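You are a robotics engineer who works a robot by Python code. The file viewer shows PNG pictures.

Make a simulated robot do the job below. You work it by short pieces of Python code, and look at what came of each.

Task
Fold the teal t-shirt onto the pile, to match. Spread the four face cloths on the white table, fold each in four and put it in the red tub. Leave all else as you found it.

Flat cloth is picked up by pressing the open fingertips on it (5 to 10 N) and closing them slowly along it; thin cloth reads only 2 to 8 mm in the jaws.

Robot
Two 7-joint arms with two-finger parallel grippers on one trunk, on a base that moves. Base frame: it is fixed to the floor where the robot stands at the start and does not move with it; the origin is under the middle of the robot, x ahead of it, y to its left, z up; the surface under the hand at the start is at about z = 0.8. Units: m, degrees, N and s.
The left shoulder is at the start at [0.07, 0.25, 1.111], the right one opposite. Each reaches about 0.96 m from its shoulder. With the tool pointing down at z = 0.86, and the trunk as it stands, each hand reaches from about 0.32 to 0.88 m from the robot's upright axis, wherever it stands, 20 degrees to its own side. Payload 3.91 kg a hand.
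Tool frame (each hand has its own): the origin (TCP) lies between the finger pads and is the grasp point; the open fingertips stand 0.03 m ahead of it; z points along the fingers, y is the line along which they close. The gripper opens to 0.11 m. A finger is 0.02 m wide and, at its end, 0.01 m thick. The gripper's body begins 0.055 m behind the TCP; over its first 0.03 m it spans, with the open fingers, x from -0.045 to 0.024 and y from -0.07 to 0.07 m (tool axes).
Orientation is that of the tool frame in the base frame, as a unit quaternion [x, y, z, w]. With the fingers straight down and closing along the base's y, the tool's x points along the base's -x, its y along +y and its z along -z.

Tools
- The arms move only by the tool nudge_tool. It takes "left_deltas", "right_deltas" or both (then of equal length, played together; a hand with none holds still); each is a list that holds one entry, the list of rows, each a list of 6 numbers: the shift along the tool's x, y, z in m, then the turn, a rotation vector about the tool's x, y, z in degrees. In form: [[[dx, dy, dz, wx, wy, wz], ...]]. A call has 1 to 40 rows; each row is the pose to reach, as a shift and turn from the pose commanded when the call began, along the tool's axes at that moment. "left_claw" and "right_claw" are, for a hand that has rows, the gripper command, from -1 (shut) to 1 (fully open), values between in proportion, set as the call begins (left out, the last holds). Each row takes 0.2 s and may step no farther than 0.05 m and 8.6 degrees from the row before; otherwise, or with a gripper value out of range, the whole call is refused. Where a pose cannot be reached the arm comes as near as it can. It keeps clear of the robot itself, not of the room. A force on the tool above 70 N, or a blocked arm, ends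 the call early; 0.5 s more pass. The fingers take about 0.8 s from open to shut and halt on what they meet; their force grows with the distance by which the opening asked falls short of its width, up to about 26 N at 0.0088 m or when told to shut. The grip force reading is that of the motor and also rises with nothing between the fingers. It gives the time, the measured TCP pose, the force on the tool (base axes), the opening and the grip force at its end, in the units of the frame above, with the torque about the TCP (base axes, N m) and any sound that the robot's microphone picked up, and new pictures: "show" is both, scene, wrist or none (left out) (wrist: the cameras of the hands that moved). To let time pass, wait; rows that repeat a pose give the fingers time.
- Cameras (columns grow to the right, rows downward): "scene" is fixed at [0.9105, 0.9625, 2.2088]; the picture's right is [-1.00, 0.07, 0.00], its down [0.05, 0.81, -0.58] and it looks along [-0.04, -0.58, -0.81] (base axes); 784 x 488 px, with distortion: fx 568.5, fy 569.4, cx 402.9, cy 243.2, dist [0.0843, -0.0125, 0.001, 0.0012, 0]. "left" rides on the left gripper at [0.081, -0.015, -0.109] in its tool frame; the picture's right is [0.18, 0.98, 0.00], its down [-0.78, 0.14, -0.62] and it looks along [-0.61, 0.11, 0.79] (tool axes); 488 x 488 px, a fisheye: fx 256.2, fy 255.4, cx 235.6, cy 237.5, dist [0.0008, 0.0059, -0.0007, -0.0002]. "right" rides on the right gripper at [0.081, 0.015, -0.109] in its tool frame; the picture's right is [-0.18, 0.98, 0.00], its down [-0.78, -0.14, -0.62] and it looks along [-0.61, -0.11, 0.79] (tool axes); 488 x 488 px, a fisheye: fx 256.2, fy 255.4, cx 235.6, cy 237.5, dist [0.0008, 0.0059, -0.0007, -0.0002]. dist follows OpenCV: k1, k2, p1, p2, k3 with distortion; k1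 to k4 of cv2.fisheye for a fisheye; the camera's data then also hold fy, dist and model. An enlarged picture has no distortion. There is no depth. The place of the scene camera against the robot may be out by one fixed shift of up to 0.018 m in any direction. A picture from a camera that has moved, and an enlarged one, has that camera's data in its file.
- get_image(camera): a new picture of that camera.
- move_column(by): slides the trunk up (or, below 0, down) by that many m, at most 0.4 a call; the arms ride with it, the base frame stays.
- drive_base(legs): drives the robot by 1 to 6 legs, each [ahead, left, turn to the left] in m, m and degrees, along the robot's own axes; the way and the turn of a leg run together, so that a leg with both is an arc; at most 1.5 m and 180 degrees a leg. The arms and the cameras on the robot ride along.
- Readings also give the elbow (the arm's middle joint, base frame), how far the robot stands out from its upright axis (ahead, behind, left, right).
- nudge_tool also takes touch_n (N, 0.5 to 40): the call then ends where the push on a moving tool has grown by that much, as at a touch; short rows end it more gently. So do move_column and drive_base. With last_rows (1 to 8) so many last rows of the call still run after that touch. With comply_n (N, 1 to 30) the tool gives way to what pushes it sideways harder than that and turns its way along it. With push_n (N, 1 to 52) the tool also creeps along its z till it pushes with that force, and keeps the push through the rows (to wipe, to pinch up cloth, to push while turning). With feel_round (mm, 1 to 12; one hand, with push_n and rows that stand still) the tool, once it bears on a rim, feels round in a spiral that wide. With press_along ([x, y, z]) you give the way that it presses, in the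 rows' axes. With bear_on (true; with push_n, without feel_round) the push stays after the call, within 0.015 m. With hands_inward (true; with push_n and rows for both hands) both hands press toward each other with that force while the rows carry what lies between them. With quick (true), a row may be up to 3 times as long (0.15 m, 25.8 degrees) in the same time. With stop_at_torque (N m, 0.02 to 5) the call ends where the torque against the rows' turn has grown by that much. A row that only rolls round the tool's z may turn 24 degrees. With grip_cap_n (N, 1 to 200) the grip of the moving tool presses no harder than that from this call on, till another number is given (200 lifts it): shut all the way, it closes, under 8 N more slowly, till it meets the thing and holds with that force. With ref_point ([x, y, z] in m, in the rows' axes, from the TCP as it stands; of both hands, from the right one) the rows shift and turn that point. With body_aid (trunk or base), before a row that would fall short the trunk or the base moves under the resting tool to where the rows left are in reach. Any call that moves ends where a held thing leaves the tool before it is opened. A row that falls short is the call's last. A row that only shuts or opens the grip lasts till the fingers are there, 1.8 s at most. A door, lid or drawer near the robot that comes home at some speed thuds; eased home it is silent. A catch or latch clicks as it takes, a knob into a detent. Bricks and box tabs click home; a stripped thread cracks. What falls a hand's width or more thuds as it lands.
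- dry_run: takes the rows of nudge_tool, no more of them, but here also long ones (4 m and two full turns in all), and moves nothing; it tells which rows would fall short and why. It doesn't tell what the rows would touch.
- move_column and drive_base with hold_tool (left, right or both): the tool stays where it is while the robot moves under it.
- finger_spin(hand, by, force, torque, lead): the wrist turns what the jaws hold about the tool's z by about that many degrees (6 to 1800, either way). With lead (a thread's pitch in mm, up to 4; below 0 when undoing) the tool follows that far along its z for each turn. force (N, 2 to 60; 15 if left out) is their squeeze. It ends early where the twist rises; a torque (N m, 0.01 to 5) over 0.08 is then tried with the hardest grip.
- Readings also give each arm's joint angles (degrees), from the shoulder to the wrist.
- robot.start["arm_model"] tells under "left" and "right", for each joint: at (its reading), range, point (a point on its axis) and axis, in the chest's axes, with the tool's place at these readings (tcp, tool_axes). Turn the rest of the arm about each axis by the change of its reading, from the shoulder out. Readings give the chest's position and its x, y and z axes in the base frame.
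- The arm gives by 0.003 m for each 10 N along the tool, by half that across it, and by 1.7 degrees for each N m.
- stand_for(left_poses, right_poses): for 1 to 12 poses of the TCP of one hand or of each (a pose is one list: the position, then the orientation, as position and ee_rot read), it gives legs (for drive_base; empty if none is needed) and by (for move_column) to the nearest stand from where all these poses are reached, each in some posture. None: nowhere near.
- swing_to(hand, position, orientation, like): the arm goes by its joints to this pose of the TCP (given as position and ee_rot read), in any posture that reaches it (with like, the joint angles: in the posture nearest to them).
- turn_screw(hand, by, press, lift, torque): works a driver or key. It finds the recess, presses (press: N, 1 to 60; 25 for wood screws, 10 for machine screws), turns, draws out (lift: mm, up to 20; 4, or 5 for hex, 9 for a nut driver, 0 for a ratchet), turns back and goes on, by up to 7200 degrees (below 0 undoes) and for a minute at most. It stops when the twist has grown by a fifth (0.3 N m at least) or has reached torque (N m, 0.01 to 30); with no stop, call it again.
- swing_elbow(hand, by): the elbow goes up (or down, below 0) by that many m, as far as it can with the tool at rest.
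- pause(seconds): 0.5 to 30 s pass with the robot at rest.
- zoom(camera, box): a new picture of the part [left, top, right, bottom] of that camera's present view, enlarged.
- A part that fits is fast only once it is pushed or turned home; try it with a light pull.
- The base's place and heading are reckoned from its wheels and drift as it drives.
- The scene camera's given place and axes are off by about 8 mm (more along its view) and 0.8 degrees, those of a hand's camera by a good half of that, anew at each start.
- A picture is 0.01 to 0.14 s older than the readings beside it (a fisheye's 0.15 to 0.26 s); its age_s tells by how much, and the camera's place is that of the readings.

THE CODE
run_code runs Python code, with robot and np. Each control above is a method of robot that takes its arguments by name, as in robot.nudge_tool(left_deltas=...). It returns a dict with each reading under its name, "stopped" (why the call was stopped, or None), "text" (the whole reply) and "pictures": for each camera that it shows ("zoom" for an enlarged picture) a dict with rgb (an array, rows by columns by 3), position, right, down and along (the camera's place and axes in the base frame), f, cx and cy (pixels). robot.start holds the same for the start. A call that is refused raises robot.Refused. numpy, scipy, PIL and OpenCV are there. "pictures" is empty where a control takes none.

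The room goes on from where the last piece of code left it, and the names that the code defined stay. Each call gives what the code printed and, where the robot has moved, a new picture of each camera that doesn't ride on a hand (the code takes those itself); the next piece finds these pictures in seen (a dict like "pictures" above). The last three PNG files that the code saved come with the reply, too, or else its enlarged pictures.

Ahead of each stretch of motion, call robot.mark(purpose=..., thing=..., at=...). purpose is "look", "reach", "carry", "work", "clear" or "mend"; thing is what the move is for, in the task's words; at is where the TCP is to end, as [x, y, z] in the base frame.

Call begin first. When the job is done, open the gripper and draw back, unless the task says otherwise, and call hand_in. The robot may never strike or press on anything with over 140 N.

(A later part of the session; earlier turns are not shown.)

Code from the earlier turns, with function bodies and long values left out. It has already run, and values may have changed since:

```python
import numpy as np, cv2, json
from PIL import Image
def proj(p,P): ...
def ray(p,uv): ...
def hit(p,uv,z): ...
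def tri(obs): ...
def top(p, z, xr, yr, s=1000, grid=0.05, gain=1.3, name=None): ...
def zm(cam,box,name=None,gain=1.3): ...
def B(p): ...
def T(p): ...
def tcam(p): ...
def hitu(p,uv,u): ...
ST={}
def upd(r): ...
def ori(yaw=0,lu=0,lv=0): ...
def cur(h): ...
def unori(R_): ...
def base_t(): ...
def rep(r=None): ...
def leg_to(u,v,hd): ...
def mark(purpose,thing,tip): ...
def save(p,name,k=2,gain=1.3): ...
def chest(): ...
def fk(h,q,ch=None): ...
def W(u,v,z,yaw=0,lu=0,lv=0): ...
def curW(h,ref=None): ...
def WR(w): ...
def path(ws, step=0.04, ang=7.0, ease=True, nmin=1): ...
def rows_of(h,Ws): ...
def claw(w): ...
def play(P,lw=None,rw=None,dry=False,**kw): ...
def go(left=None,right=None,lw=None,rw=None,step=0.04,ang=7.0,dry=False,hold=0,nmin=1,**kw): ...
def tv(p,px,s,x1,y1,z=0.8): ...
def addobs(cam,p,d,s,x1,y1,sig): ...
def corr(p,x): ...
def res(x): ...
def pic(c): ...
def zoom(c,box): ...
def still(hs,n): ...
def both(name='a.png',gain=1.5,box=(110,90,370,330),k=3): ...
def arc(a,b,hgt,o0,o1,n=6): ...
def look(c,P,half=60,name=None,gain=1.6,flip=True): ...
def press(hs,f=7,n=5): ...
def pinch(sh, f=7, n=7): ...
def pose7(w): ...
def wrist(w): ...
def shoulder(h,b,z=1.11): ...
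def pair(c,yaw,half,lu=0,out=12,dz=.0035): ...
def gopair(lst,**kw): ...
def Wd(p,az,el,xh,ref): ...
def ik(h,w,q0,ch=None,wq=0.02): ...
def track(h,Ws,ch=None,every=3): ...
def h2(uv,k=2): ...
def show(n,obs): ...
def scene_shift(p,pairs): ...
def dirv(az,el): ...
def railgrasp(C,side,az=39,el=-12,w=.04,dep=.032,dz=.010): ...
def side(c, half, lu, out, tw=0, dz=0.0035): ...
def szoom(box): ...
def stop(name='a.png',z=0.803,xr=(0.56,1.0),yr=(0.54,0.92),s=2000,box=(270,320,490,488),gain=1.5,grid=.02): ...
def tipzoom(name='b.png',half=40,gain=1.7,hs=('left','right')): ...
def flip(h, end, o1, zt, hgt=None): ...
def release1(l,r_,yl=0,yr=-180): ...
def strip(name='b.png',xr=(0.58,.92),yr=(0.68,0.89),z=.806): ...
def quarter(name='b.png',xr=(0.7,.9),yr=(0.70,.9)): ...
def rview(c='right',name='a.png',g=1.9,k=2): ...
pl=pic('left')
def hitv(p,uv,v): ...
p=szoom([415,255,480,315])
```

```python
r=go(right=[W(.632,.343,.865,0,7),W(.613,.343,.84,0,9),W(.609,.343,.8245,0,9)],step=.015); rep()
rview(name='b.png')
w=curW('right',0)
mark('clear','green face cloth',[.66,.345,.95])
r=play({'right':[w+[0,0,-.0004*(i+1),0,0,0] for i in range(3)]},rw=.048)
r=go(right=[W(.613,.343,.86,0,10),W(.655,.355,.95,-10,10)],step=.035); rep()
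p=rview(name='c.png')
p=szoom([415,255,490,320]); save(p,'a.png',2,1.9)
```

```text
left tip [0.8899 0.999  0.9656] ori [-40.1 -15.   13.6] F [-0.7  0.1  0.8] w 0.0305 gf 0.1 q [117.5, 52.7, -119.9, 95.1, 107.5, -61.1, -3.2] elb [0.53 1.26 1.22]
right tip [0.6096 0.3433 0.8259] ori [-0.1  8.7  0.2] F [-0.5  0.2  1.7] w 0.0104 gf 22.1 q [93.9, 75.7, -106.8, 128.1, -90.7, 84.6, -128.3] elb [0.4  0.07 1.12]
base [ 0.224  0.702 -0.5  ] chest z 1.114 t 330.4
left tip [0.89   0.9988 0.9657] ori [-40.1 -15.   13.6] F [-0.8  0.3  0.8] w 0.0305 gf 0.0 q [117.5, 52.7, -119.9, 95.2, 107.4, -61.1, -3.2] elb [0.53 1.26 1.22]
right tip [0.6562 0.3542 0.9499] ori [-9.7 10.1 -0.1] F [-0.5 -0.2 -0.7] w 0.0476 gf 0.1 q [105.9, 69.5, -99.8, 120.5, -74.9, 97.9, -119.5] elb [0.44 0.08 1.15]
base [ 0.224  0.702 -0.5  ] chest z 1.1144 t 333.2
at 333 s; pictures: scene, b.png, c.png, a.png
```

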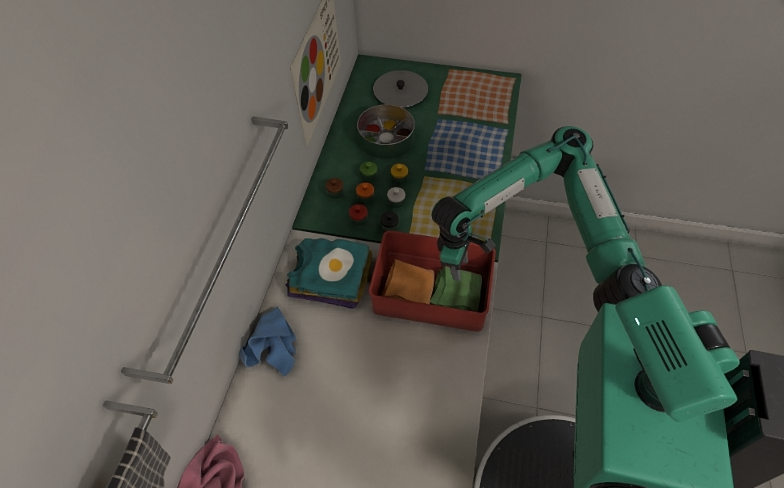

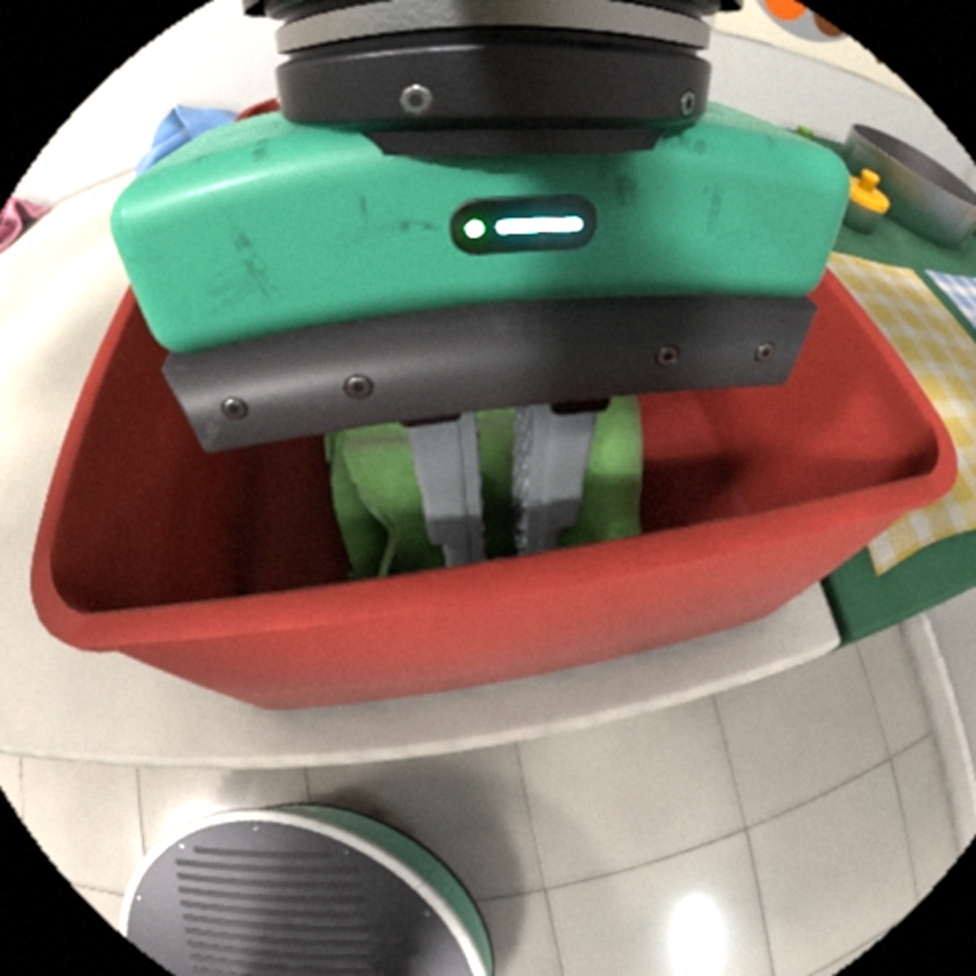

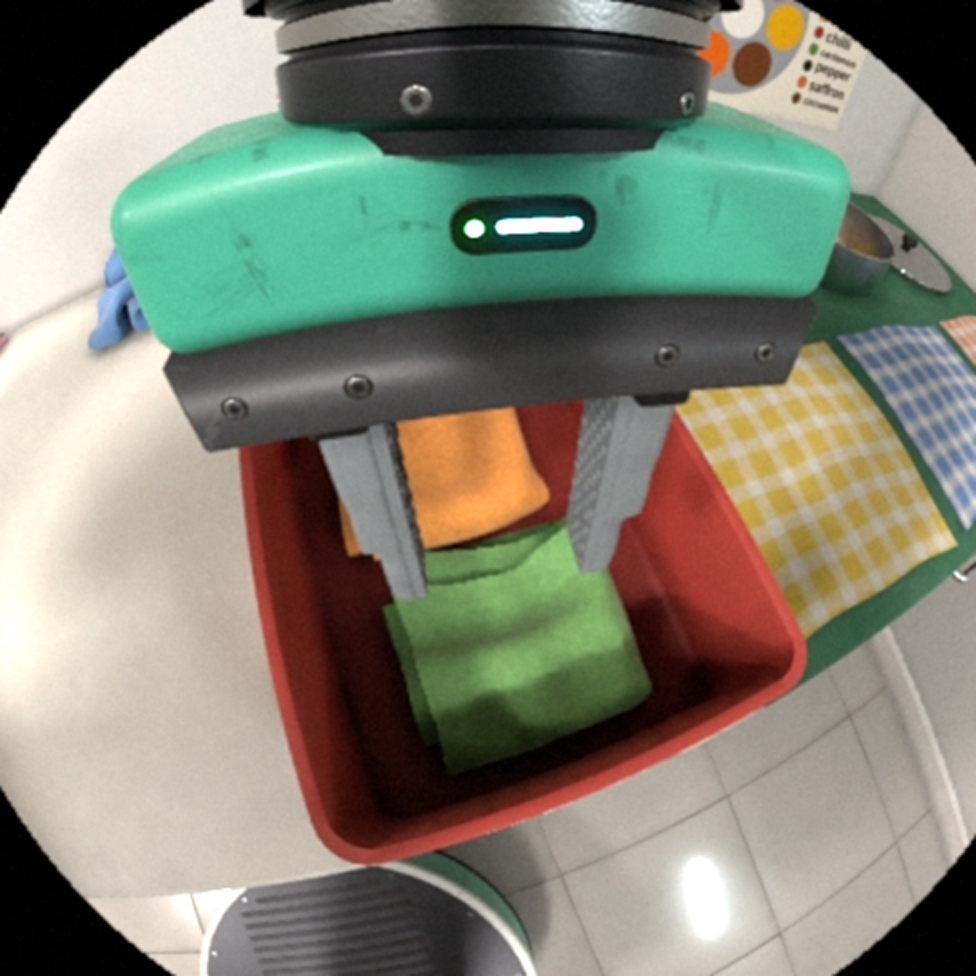

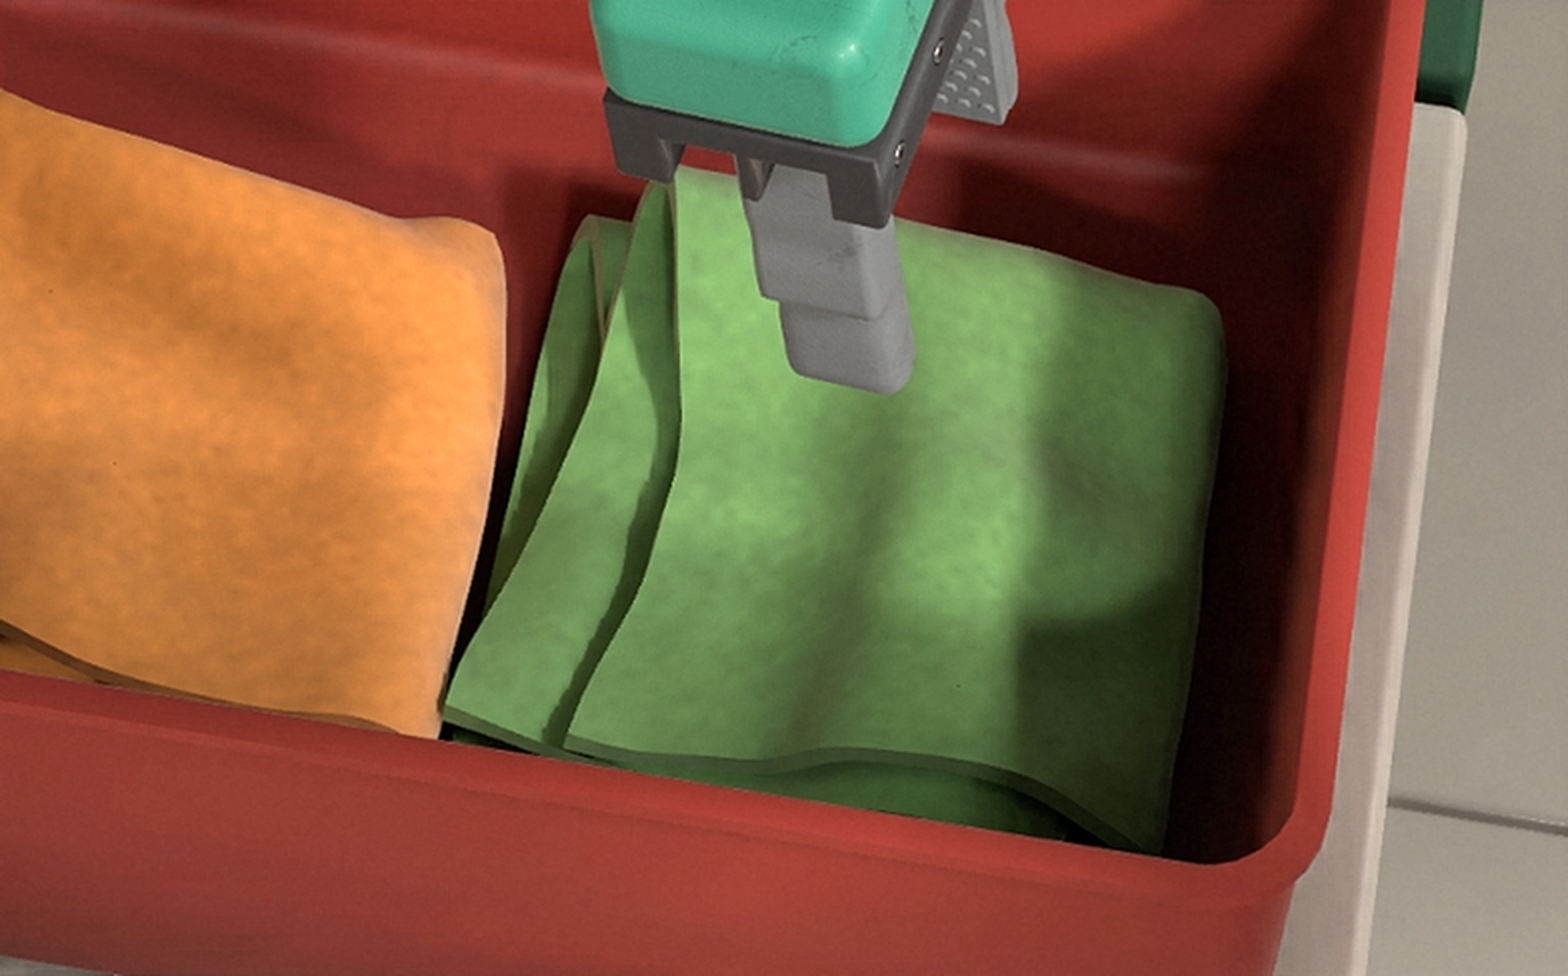

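```python
Lw=[W(.96,.83,.95,-15,-20,10),W(1.025,.68,.90,8,-25,6),W(1.045,.657,.85,12,-25,3)]
Rw=[W(.72,.40,.975,-8,2),W(.83,.46,.965,-3,-10,-6),W(.87,.48,.95,0,-14,-10)]
r=go(left=Lw+[W(1.06,.653,.80,12,-25,0)],right=Rw+[Rw[-1]],dry=True)
if 'short' not in r['text']:
    mark('reach','blue face cloth',[1.059,.653,.805])
    r=go(left=Lw,right=Rw,lw=.03,rw=.03); rep()
    zl=look('left',np.array([1.06,.64,.81]),70,'a.png',1.7)
    top(zl,.808,(1.0,1.12),(.58,.71),s=6000,grid=.01,gain=1.7,name='b.png')
    rview(name='c.png',g=1.5)
```

```text
13 rows: every row is in reach
left tip [1.0461 0.6576 0.851 ] ori [ 12.  -24.8   3.1] F [-1.1  0.3  1.2] w 0.0305 gf 0.2 q [98.6, -3.3, -123.7, 49.2, 100.7, -52.4, 66.6] elb [0.69 0.91 1.16]
right tip [0.8697 0.4797 0.9489] ori [ -0.2 -13.9 -10.1] F [ 0.1 -0.1  0.1] w 0.0294 gf 0.1 q [98.8, 47.9, -95.0, 100.0, -88.9, 73.8, -127.6] elb [0.57 0.17 1.16]
base [ 0.224  0.702 -0.5  ] chest z 1.1152 t 336.8
at 337 s; pictures: scene, a.png, b.png, c.png
```

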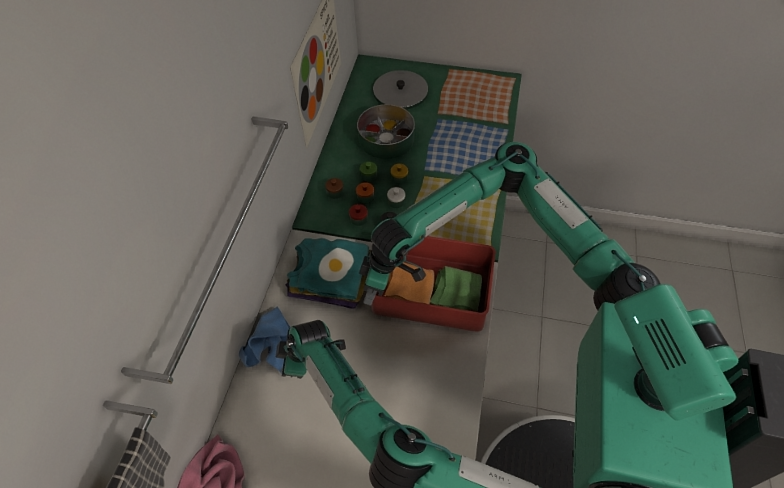

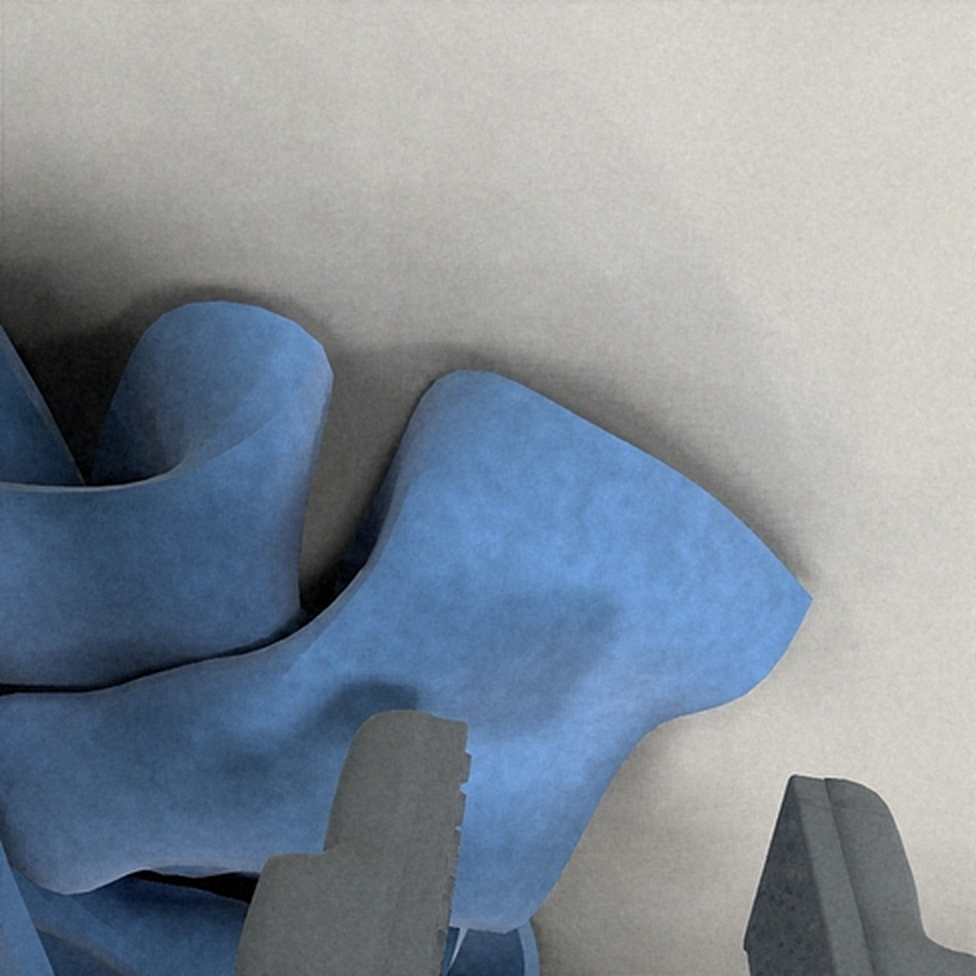

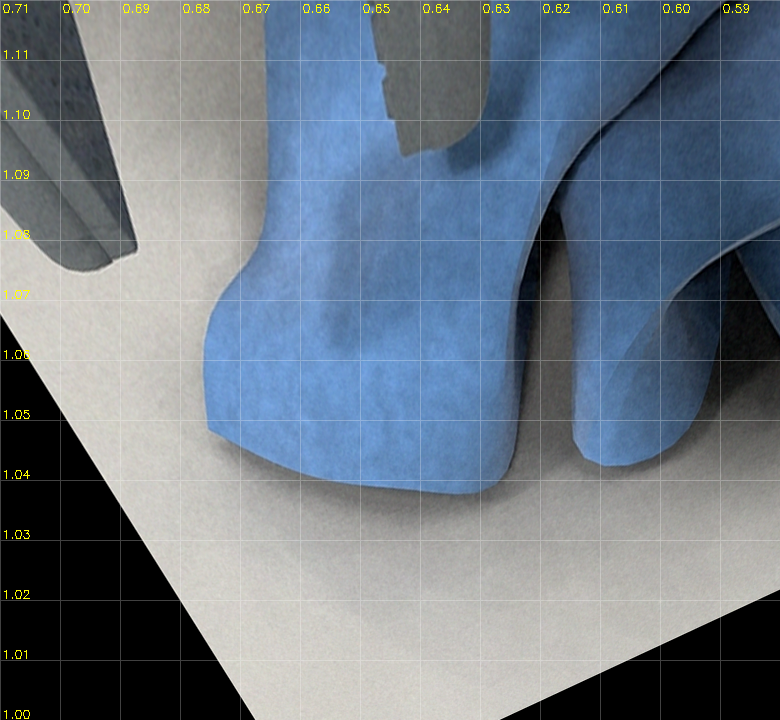

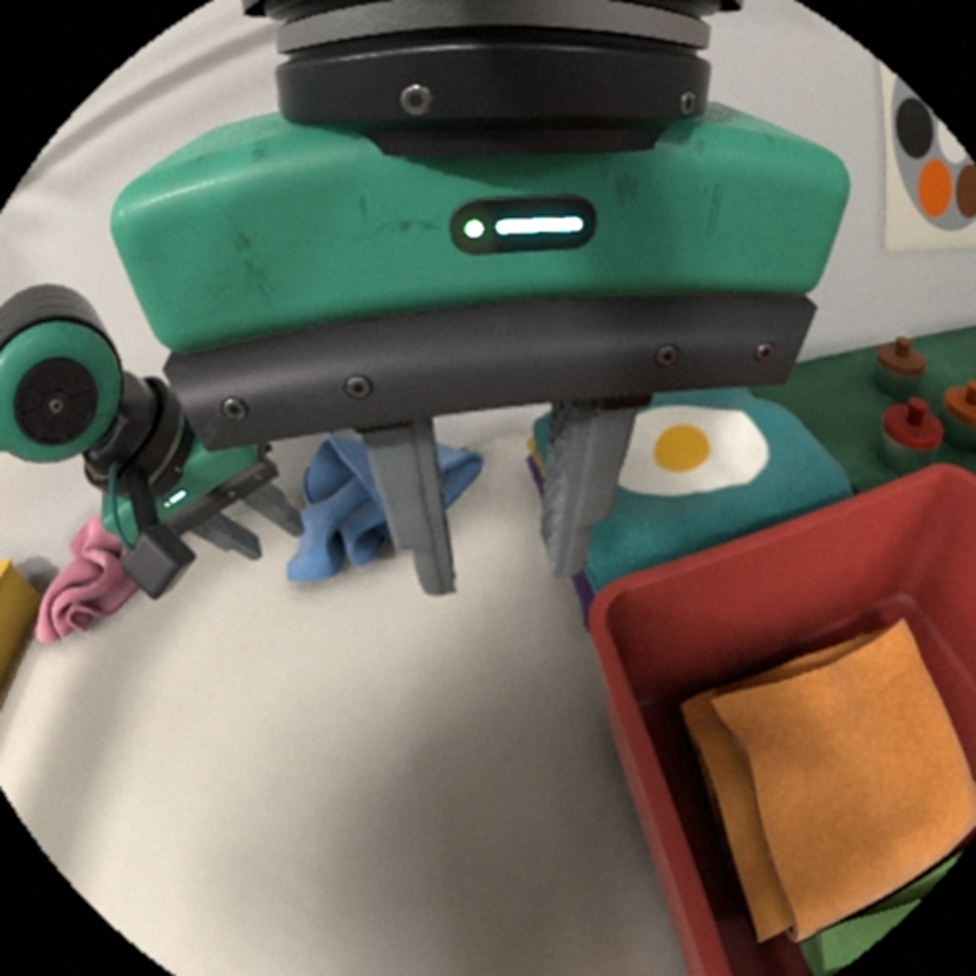

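```python
r=go(left=[W(1.06,.664,.825,8,-24,1),W(1.062,.665,.810,8,-24,0)],step=.02)
r=press(['left'],f=6,n=4); rep()
r=pinch({'left':[.001,-.007]},f=6,n=5); rep()
rview('left','a.png',1.6)
```

```text
left tip [1.0666 0.6653 0.8028] ori [  8.2 -24.4  -0. ] F [-1.5  0.   4.2] w 0.0305 gf 0.1 q [91.1, -7.7, -123.1, 36.3, 99.4, -54.0, 56.5] elb [0.69 0.88 1.11]
right tip [0.8696 0.4798 0.9489] ori [ -0.2 -13.9 -10.2] F [ 0.1  0.  -0.1] w 0.0294 gf 0.1 q [98.8, 47.9, -95.0, 100.0, -88.9, 73.8, -127.7] elb [0.57 0.17 1.16]
base [ 0.224  0.702 -0.5  ] chest z 1.1152 t 340.9
left tip [1.068  0.6578 0.8034] ori [  8.1 -24.6  -0.2] F [-1.9  0.   5.7] w 0.0036 gf 26.2 q [90.3, -9.1, -122.5, 33.6, 99.3, -54.7, 55.4] elb [0.68 0.87 1.11]
right tip [0.8695 0.4797 0.949 ] ori [ -0.2 -13.9 -10.2] F [ 0.  -0.1  0. ] w 0.0294 gf 0.1 q [98.8, 47.8, -95.0, 100.0, -88.9, 73.8, -127.7] elb [0.57 0.17 1.16]
base [ 0.224  0.702 -0.5  ] chest z 1.1154 t 343.1
at 343 s; pictures: scene, a.png
```

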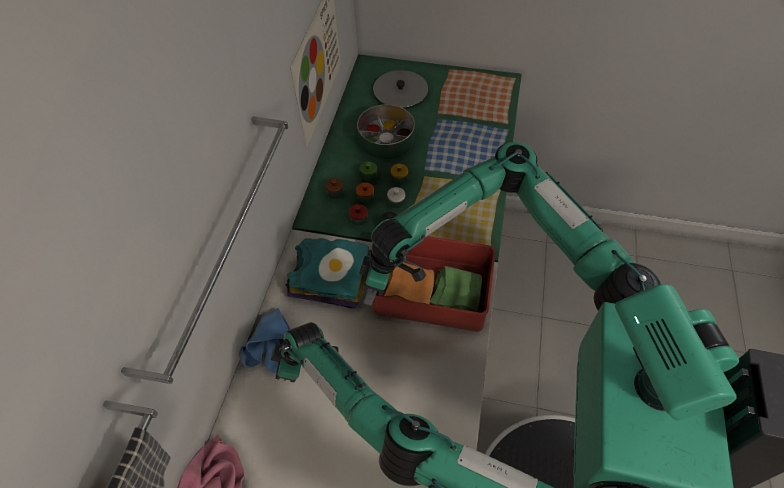

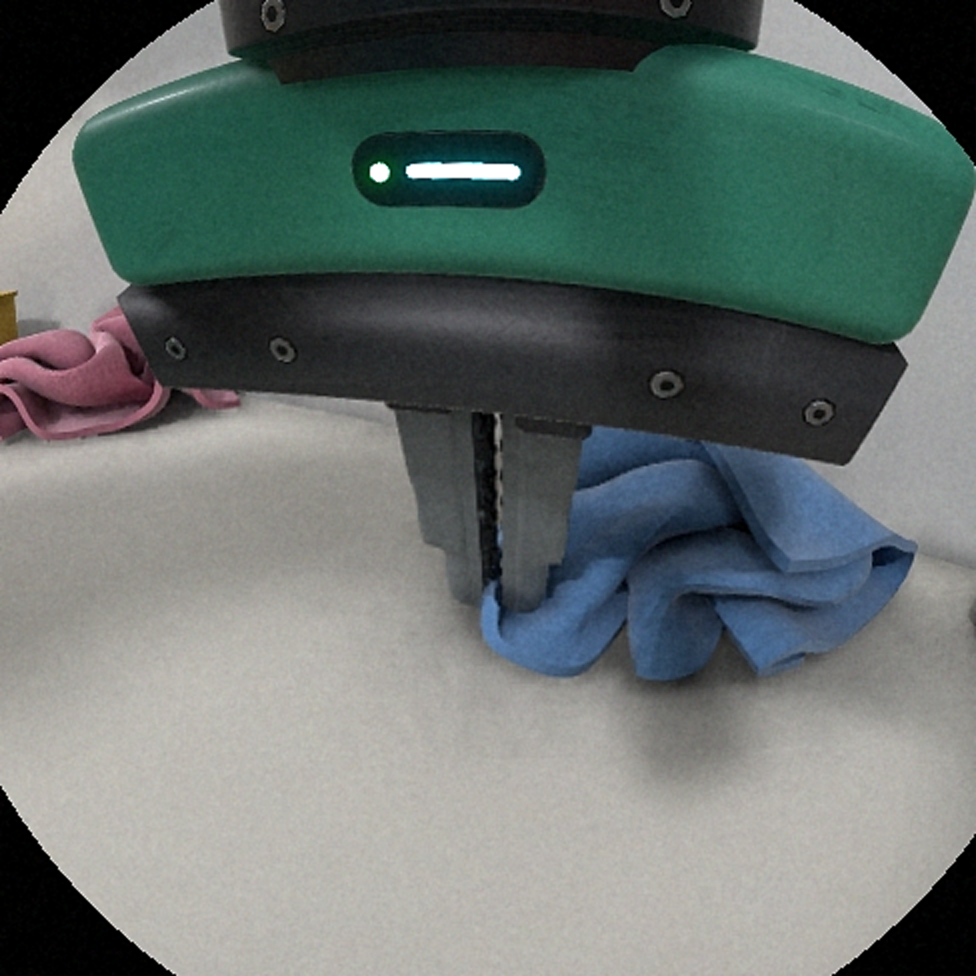

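```python
mark('work','blue face cloth',[.93,.79,.90])
r=go(left=[W(1.055,.675,.85,6,-22,4),W(1.0,.73,.90,3,-16,10),W(.93,.79,.90,0,-10,16)],step=.03); rep()
p=szoom([220,290,380,440]); save(p,'a.png',2,1.7)
z=look('right',np.array([1.03,.66,.83]),70,'b.png',1.6)
rview('left','c.png',1.6)
```

```text
left tip [0.9299 0.7912 0.8979] ori [  0.2 -10.   15.8] F [-0.5 -0.1  0.6] w 0.0034 gf 26.0 q [105.0, 27.5, -114.6, 83.0, 108.2, -55.9, 50.2] elb [0.65 1.12 1.2 ]
right tip [0.8701 0.4808 0.9495] ori [ -0.2 -13.9 -10.1] F [ 0.1  0.1 -0.1] w 0.0294 gf 0.0 q [98.8, 47.8, -95.0, 99.9, -88.9, 73.8, -127.7] elb [0.57 0.17 1.16]
base [ 0.224  0.702 -0.5  ] chest z 1.1156 t 346.2
at 346 s; pictures: scene, a.png, b.png, c.png
```

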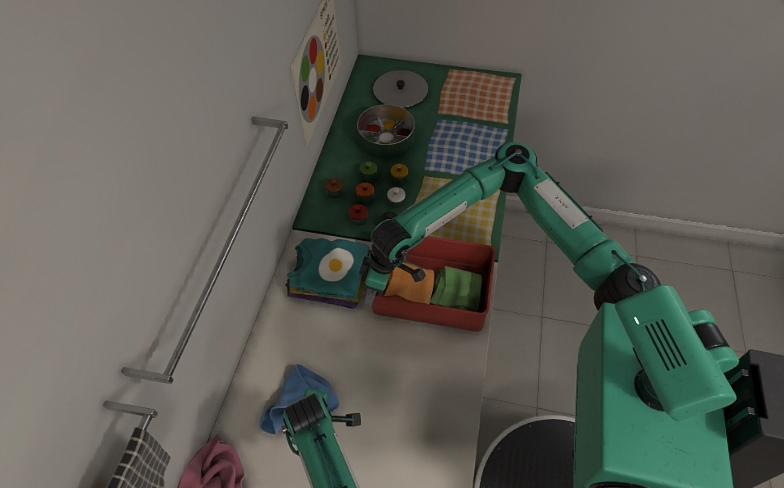

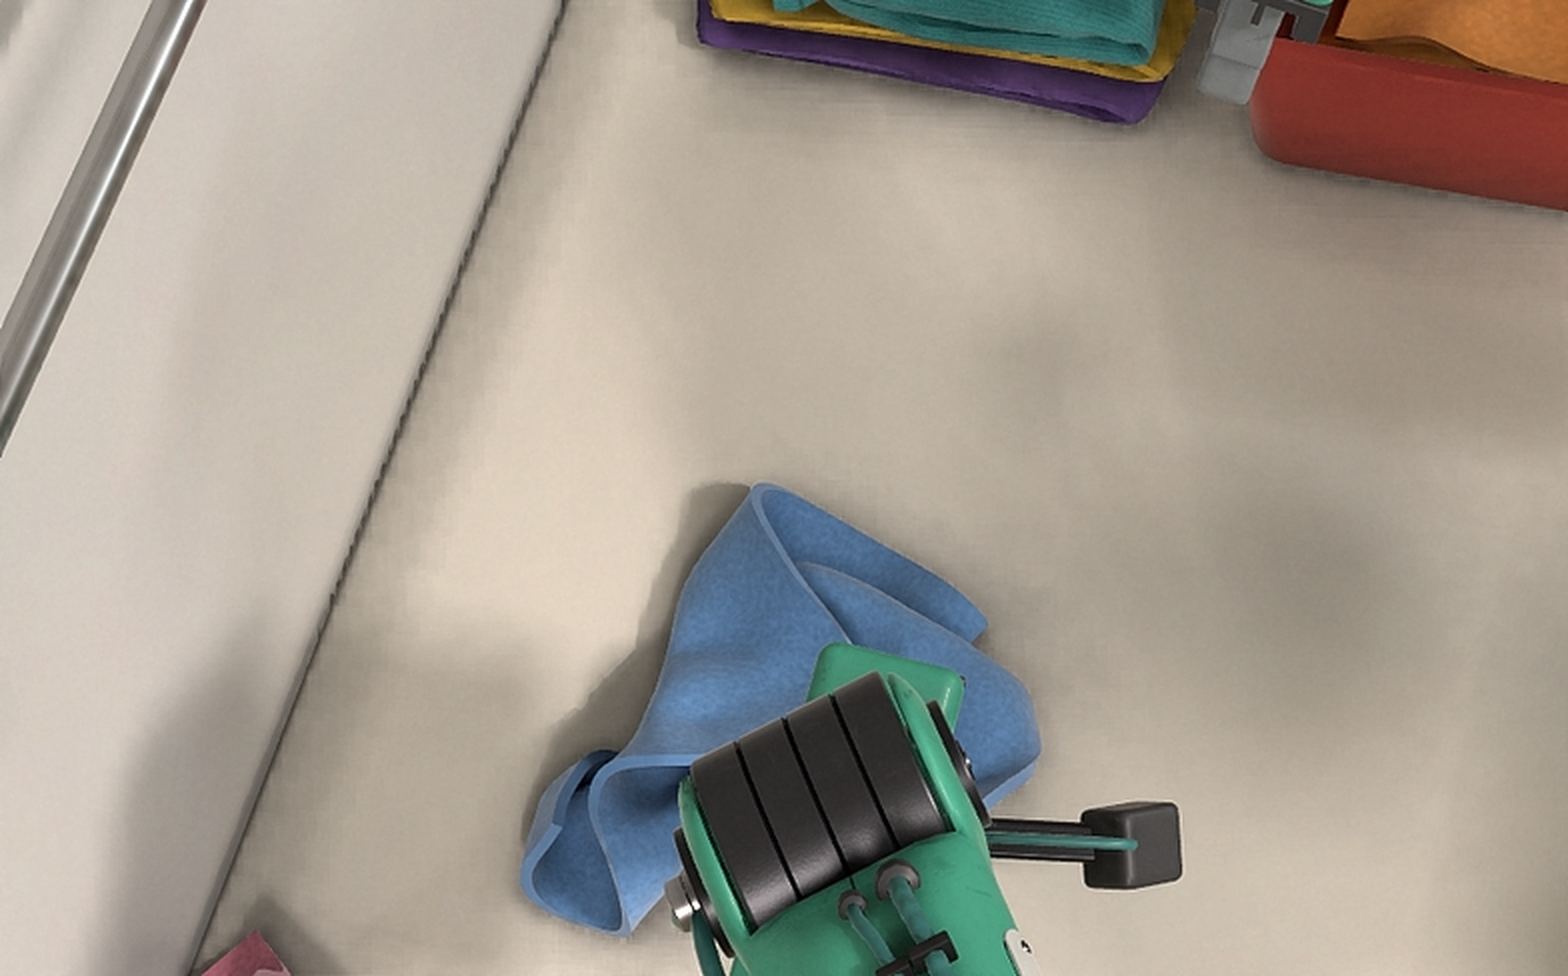

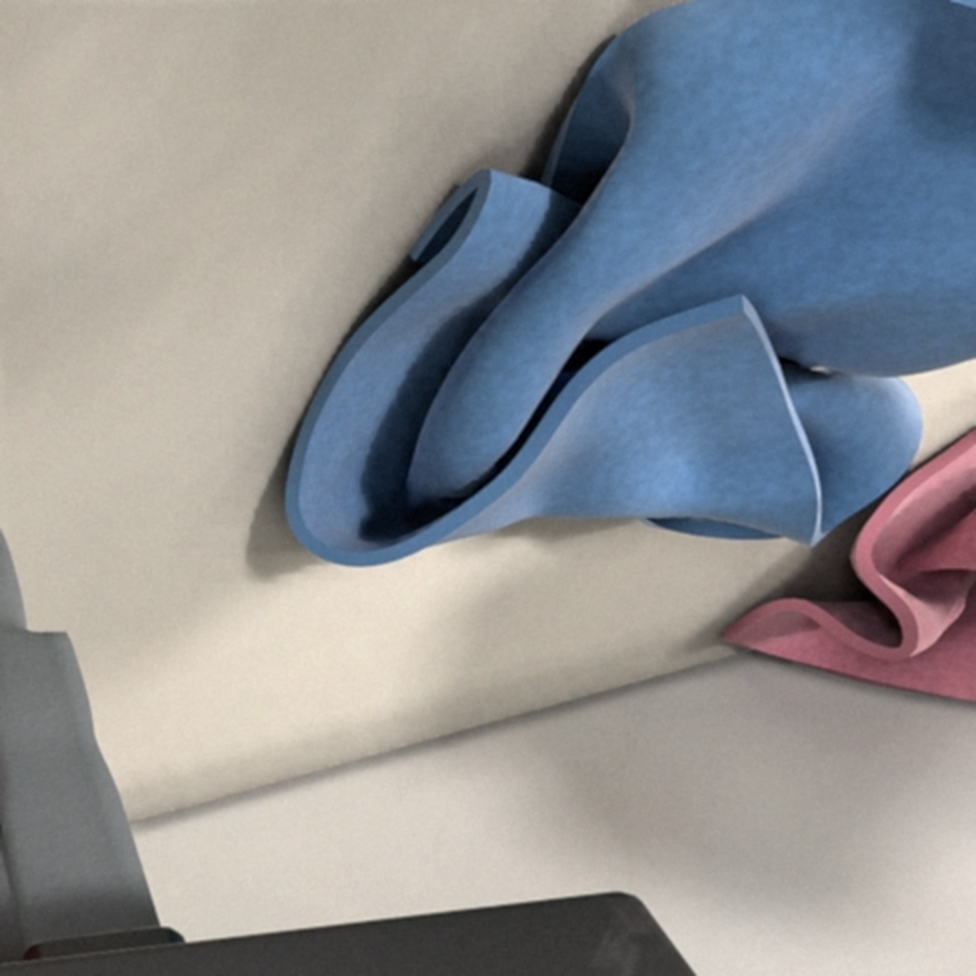

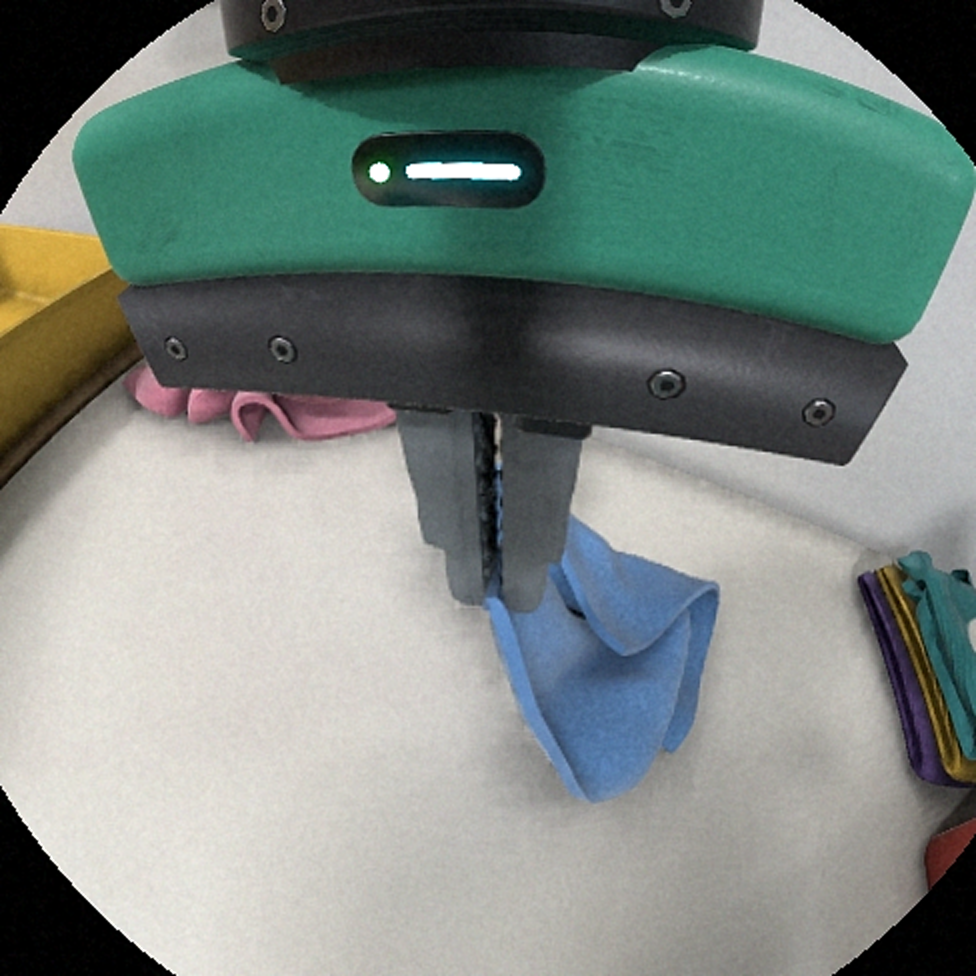

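```python
Lw=[W(.925,.79,1.0,0,-10,22),W(.91,.78,1.10,0,-10,30),W(.90,.77,1.165,0,-10,35)]
r=go(left=Lw,dry=True)
if 'short' not in r['text']:
    mark('work','blue face cloth',[.9,.77,1.165])
    r=go(left=Lw,step=.04); rep()
    p=szoom([230,300,390,460]); save(p,'a.png',2,1.7)
    rview('right','b.png',1.6)
    rview('left','c.png',1.6)
```

```text
8 rows: every row is in reach
left tip [0.9004 0.7711 1.1649] ori [ 0.  -9.7 35.3] F [-0.6 -0.2  0.2] w 0.0034 gf 26.0 q [116.8, 33.6, -97.9, 80.5, 127.6, -67.7, 46.0] elb [0.6  1.15 1.27]
right tip [0.8702 0.4809 0.9494] ori [ -0.2 -13.9 -10.1] F [ 0.2  0.1 -0.1] w 0.0294 gf 0.0 q [98.7, 47.8, -95.0, 99.9, -88.9, 73.8, -127.7] elb [0.57 0.17 1.16]
base [ 0.224  0.702 -0.5  ] chest z 1.1156 t 348.2
at 351 s; pictures: scene, a.png, b.png, c.png
```

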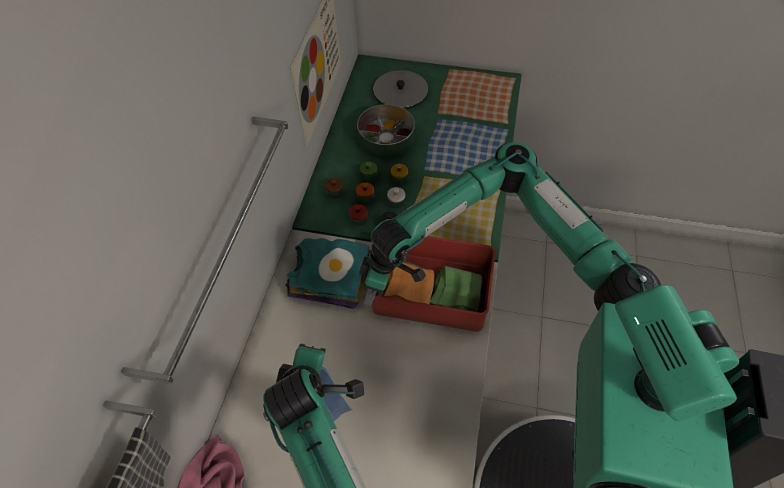

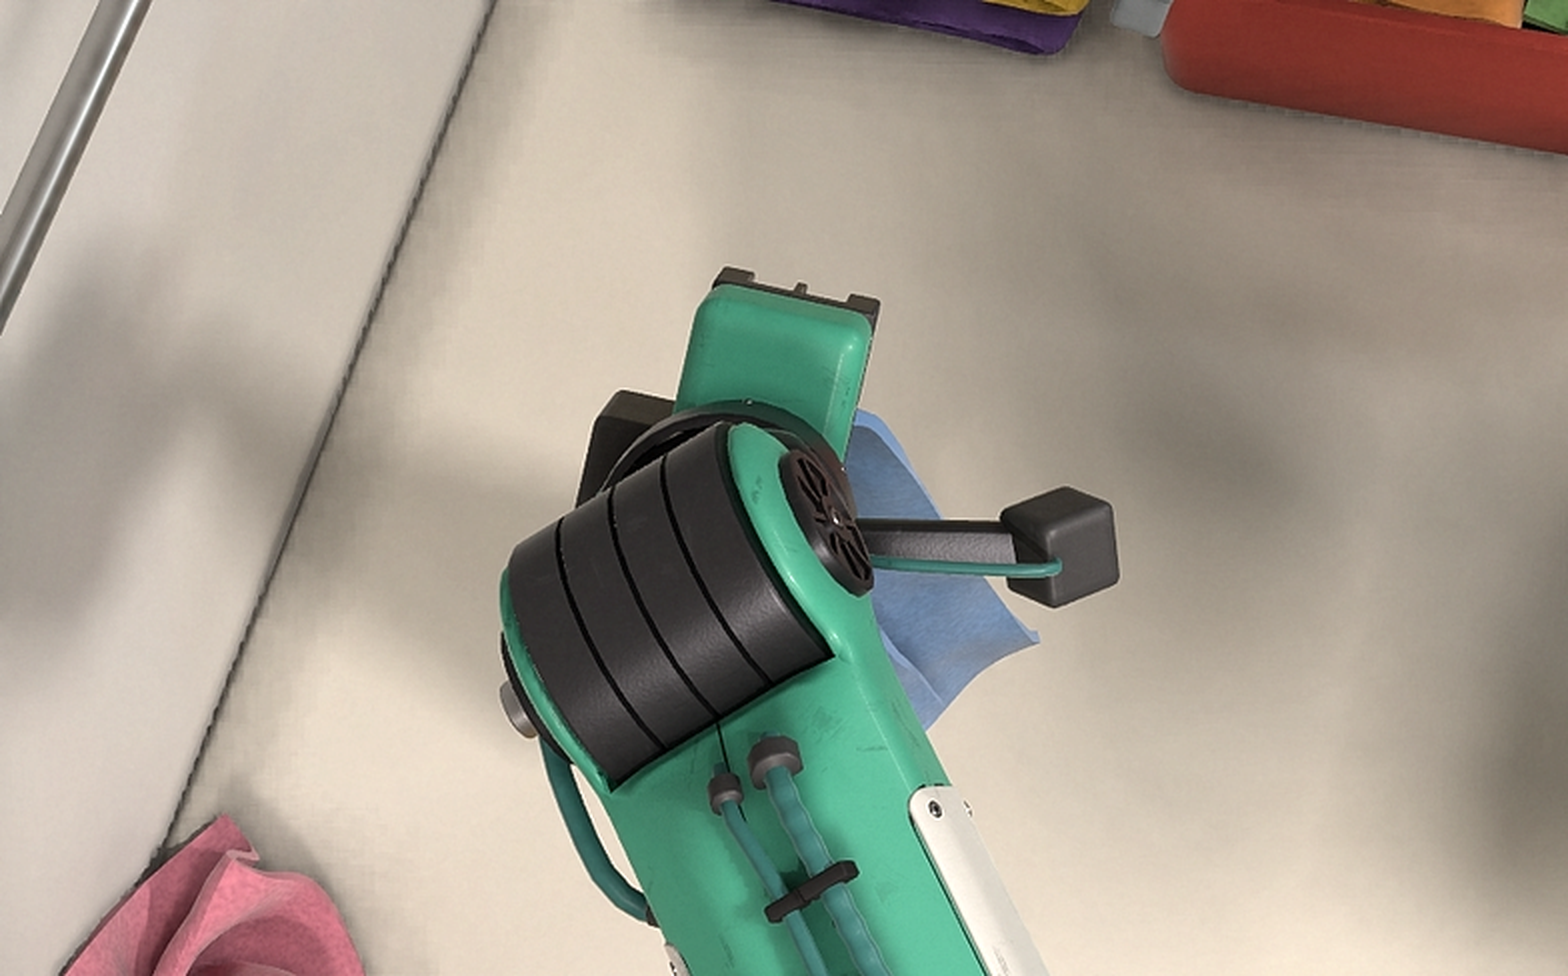

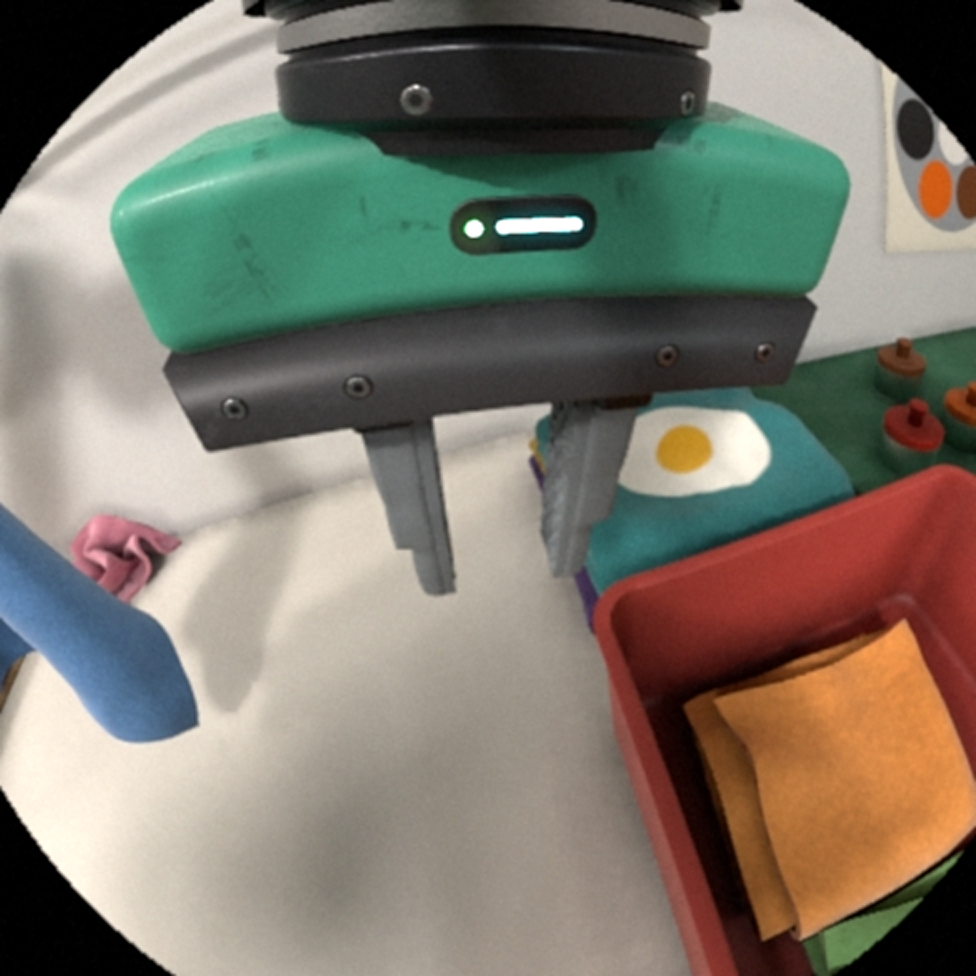

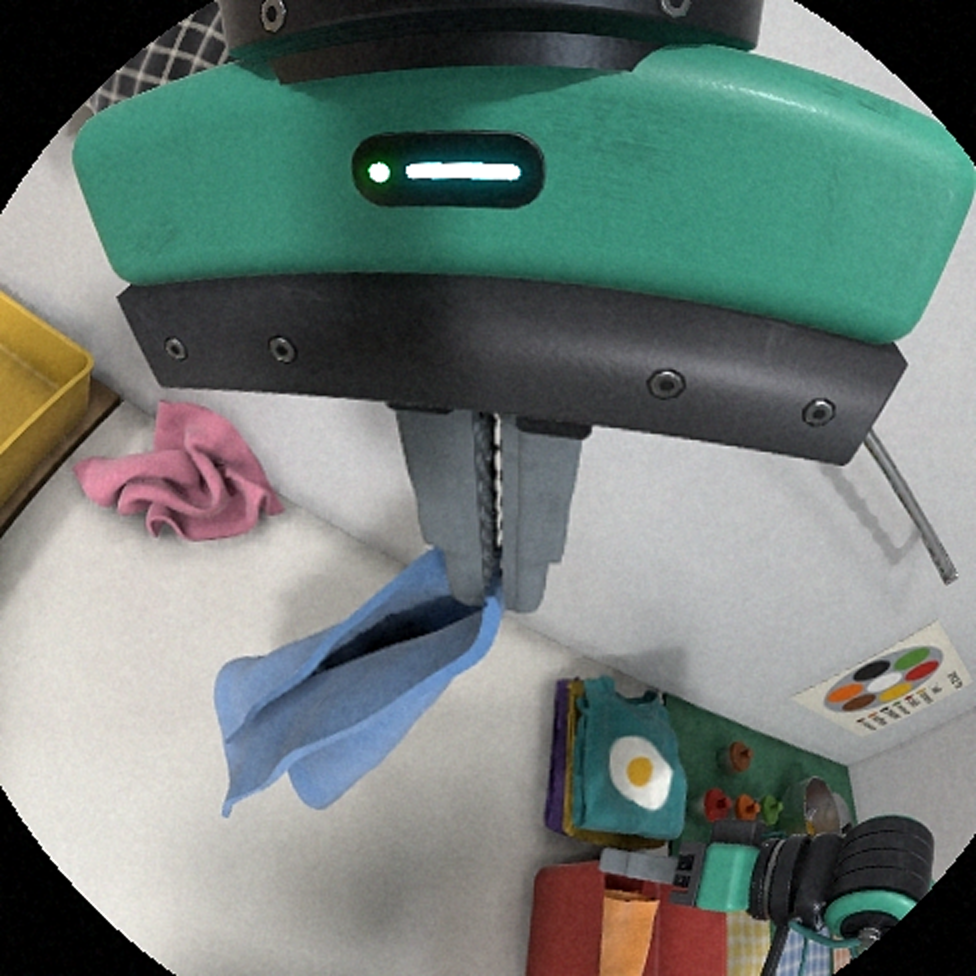

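```python
zs=szoom([310,375,370,435]); save(zs,'a.png',1.5,1.7)
zl=zoom('left',[230,60,400,230]); im=np.clip(zl['rgb']*1.7,0,255).astype(np.uint8); Image.fromarray(cv2.resize(im,None,fx=2,fy=2,interpolation=cv2.INTER_CUBIC)).save('b.png')
zr=zoom('right',[370,95,488,255]); save(zr,'c.png',2,1.7)
print(zs['rgb'].shape,zl['rgb'].shape,zr['rgb'].shape, zl['position'],zr['position'],zs['position'])
```

```text
(488, 784, 3) (488, 488, 3) (488, 488, 3) [0.80736506 0.83273081 1.27006187] [0.75442101 0.47095984 1.06453917] [0.64865431 1.16333746 2.19635371]
at 354 s; pictures: a.png, b.png, c.png
```

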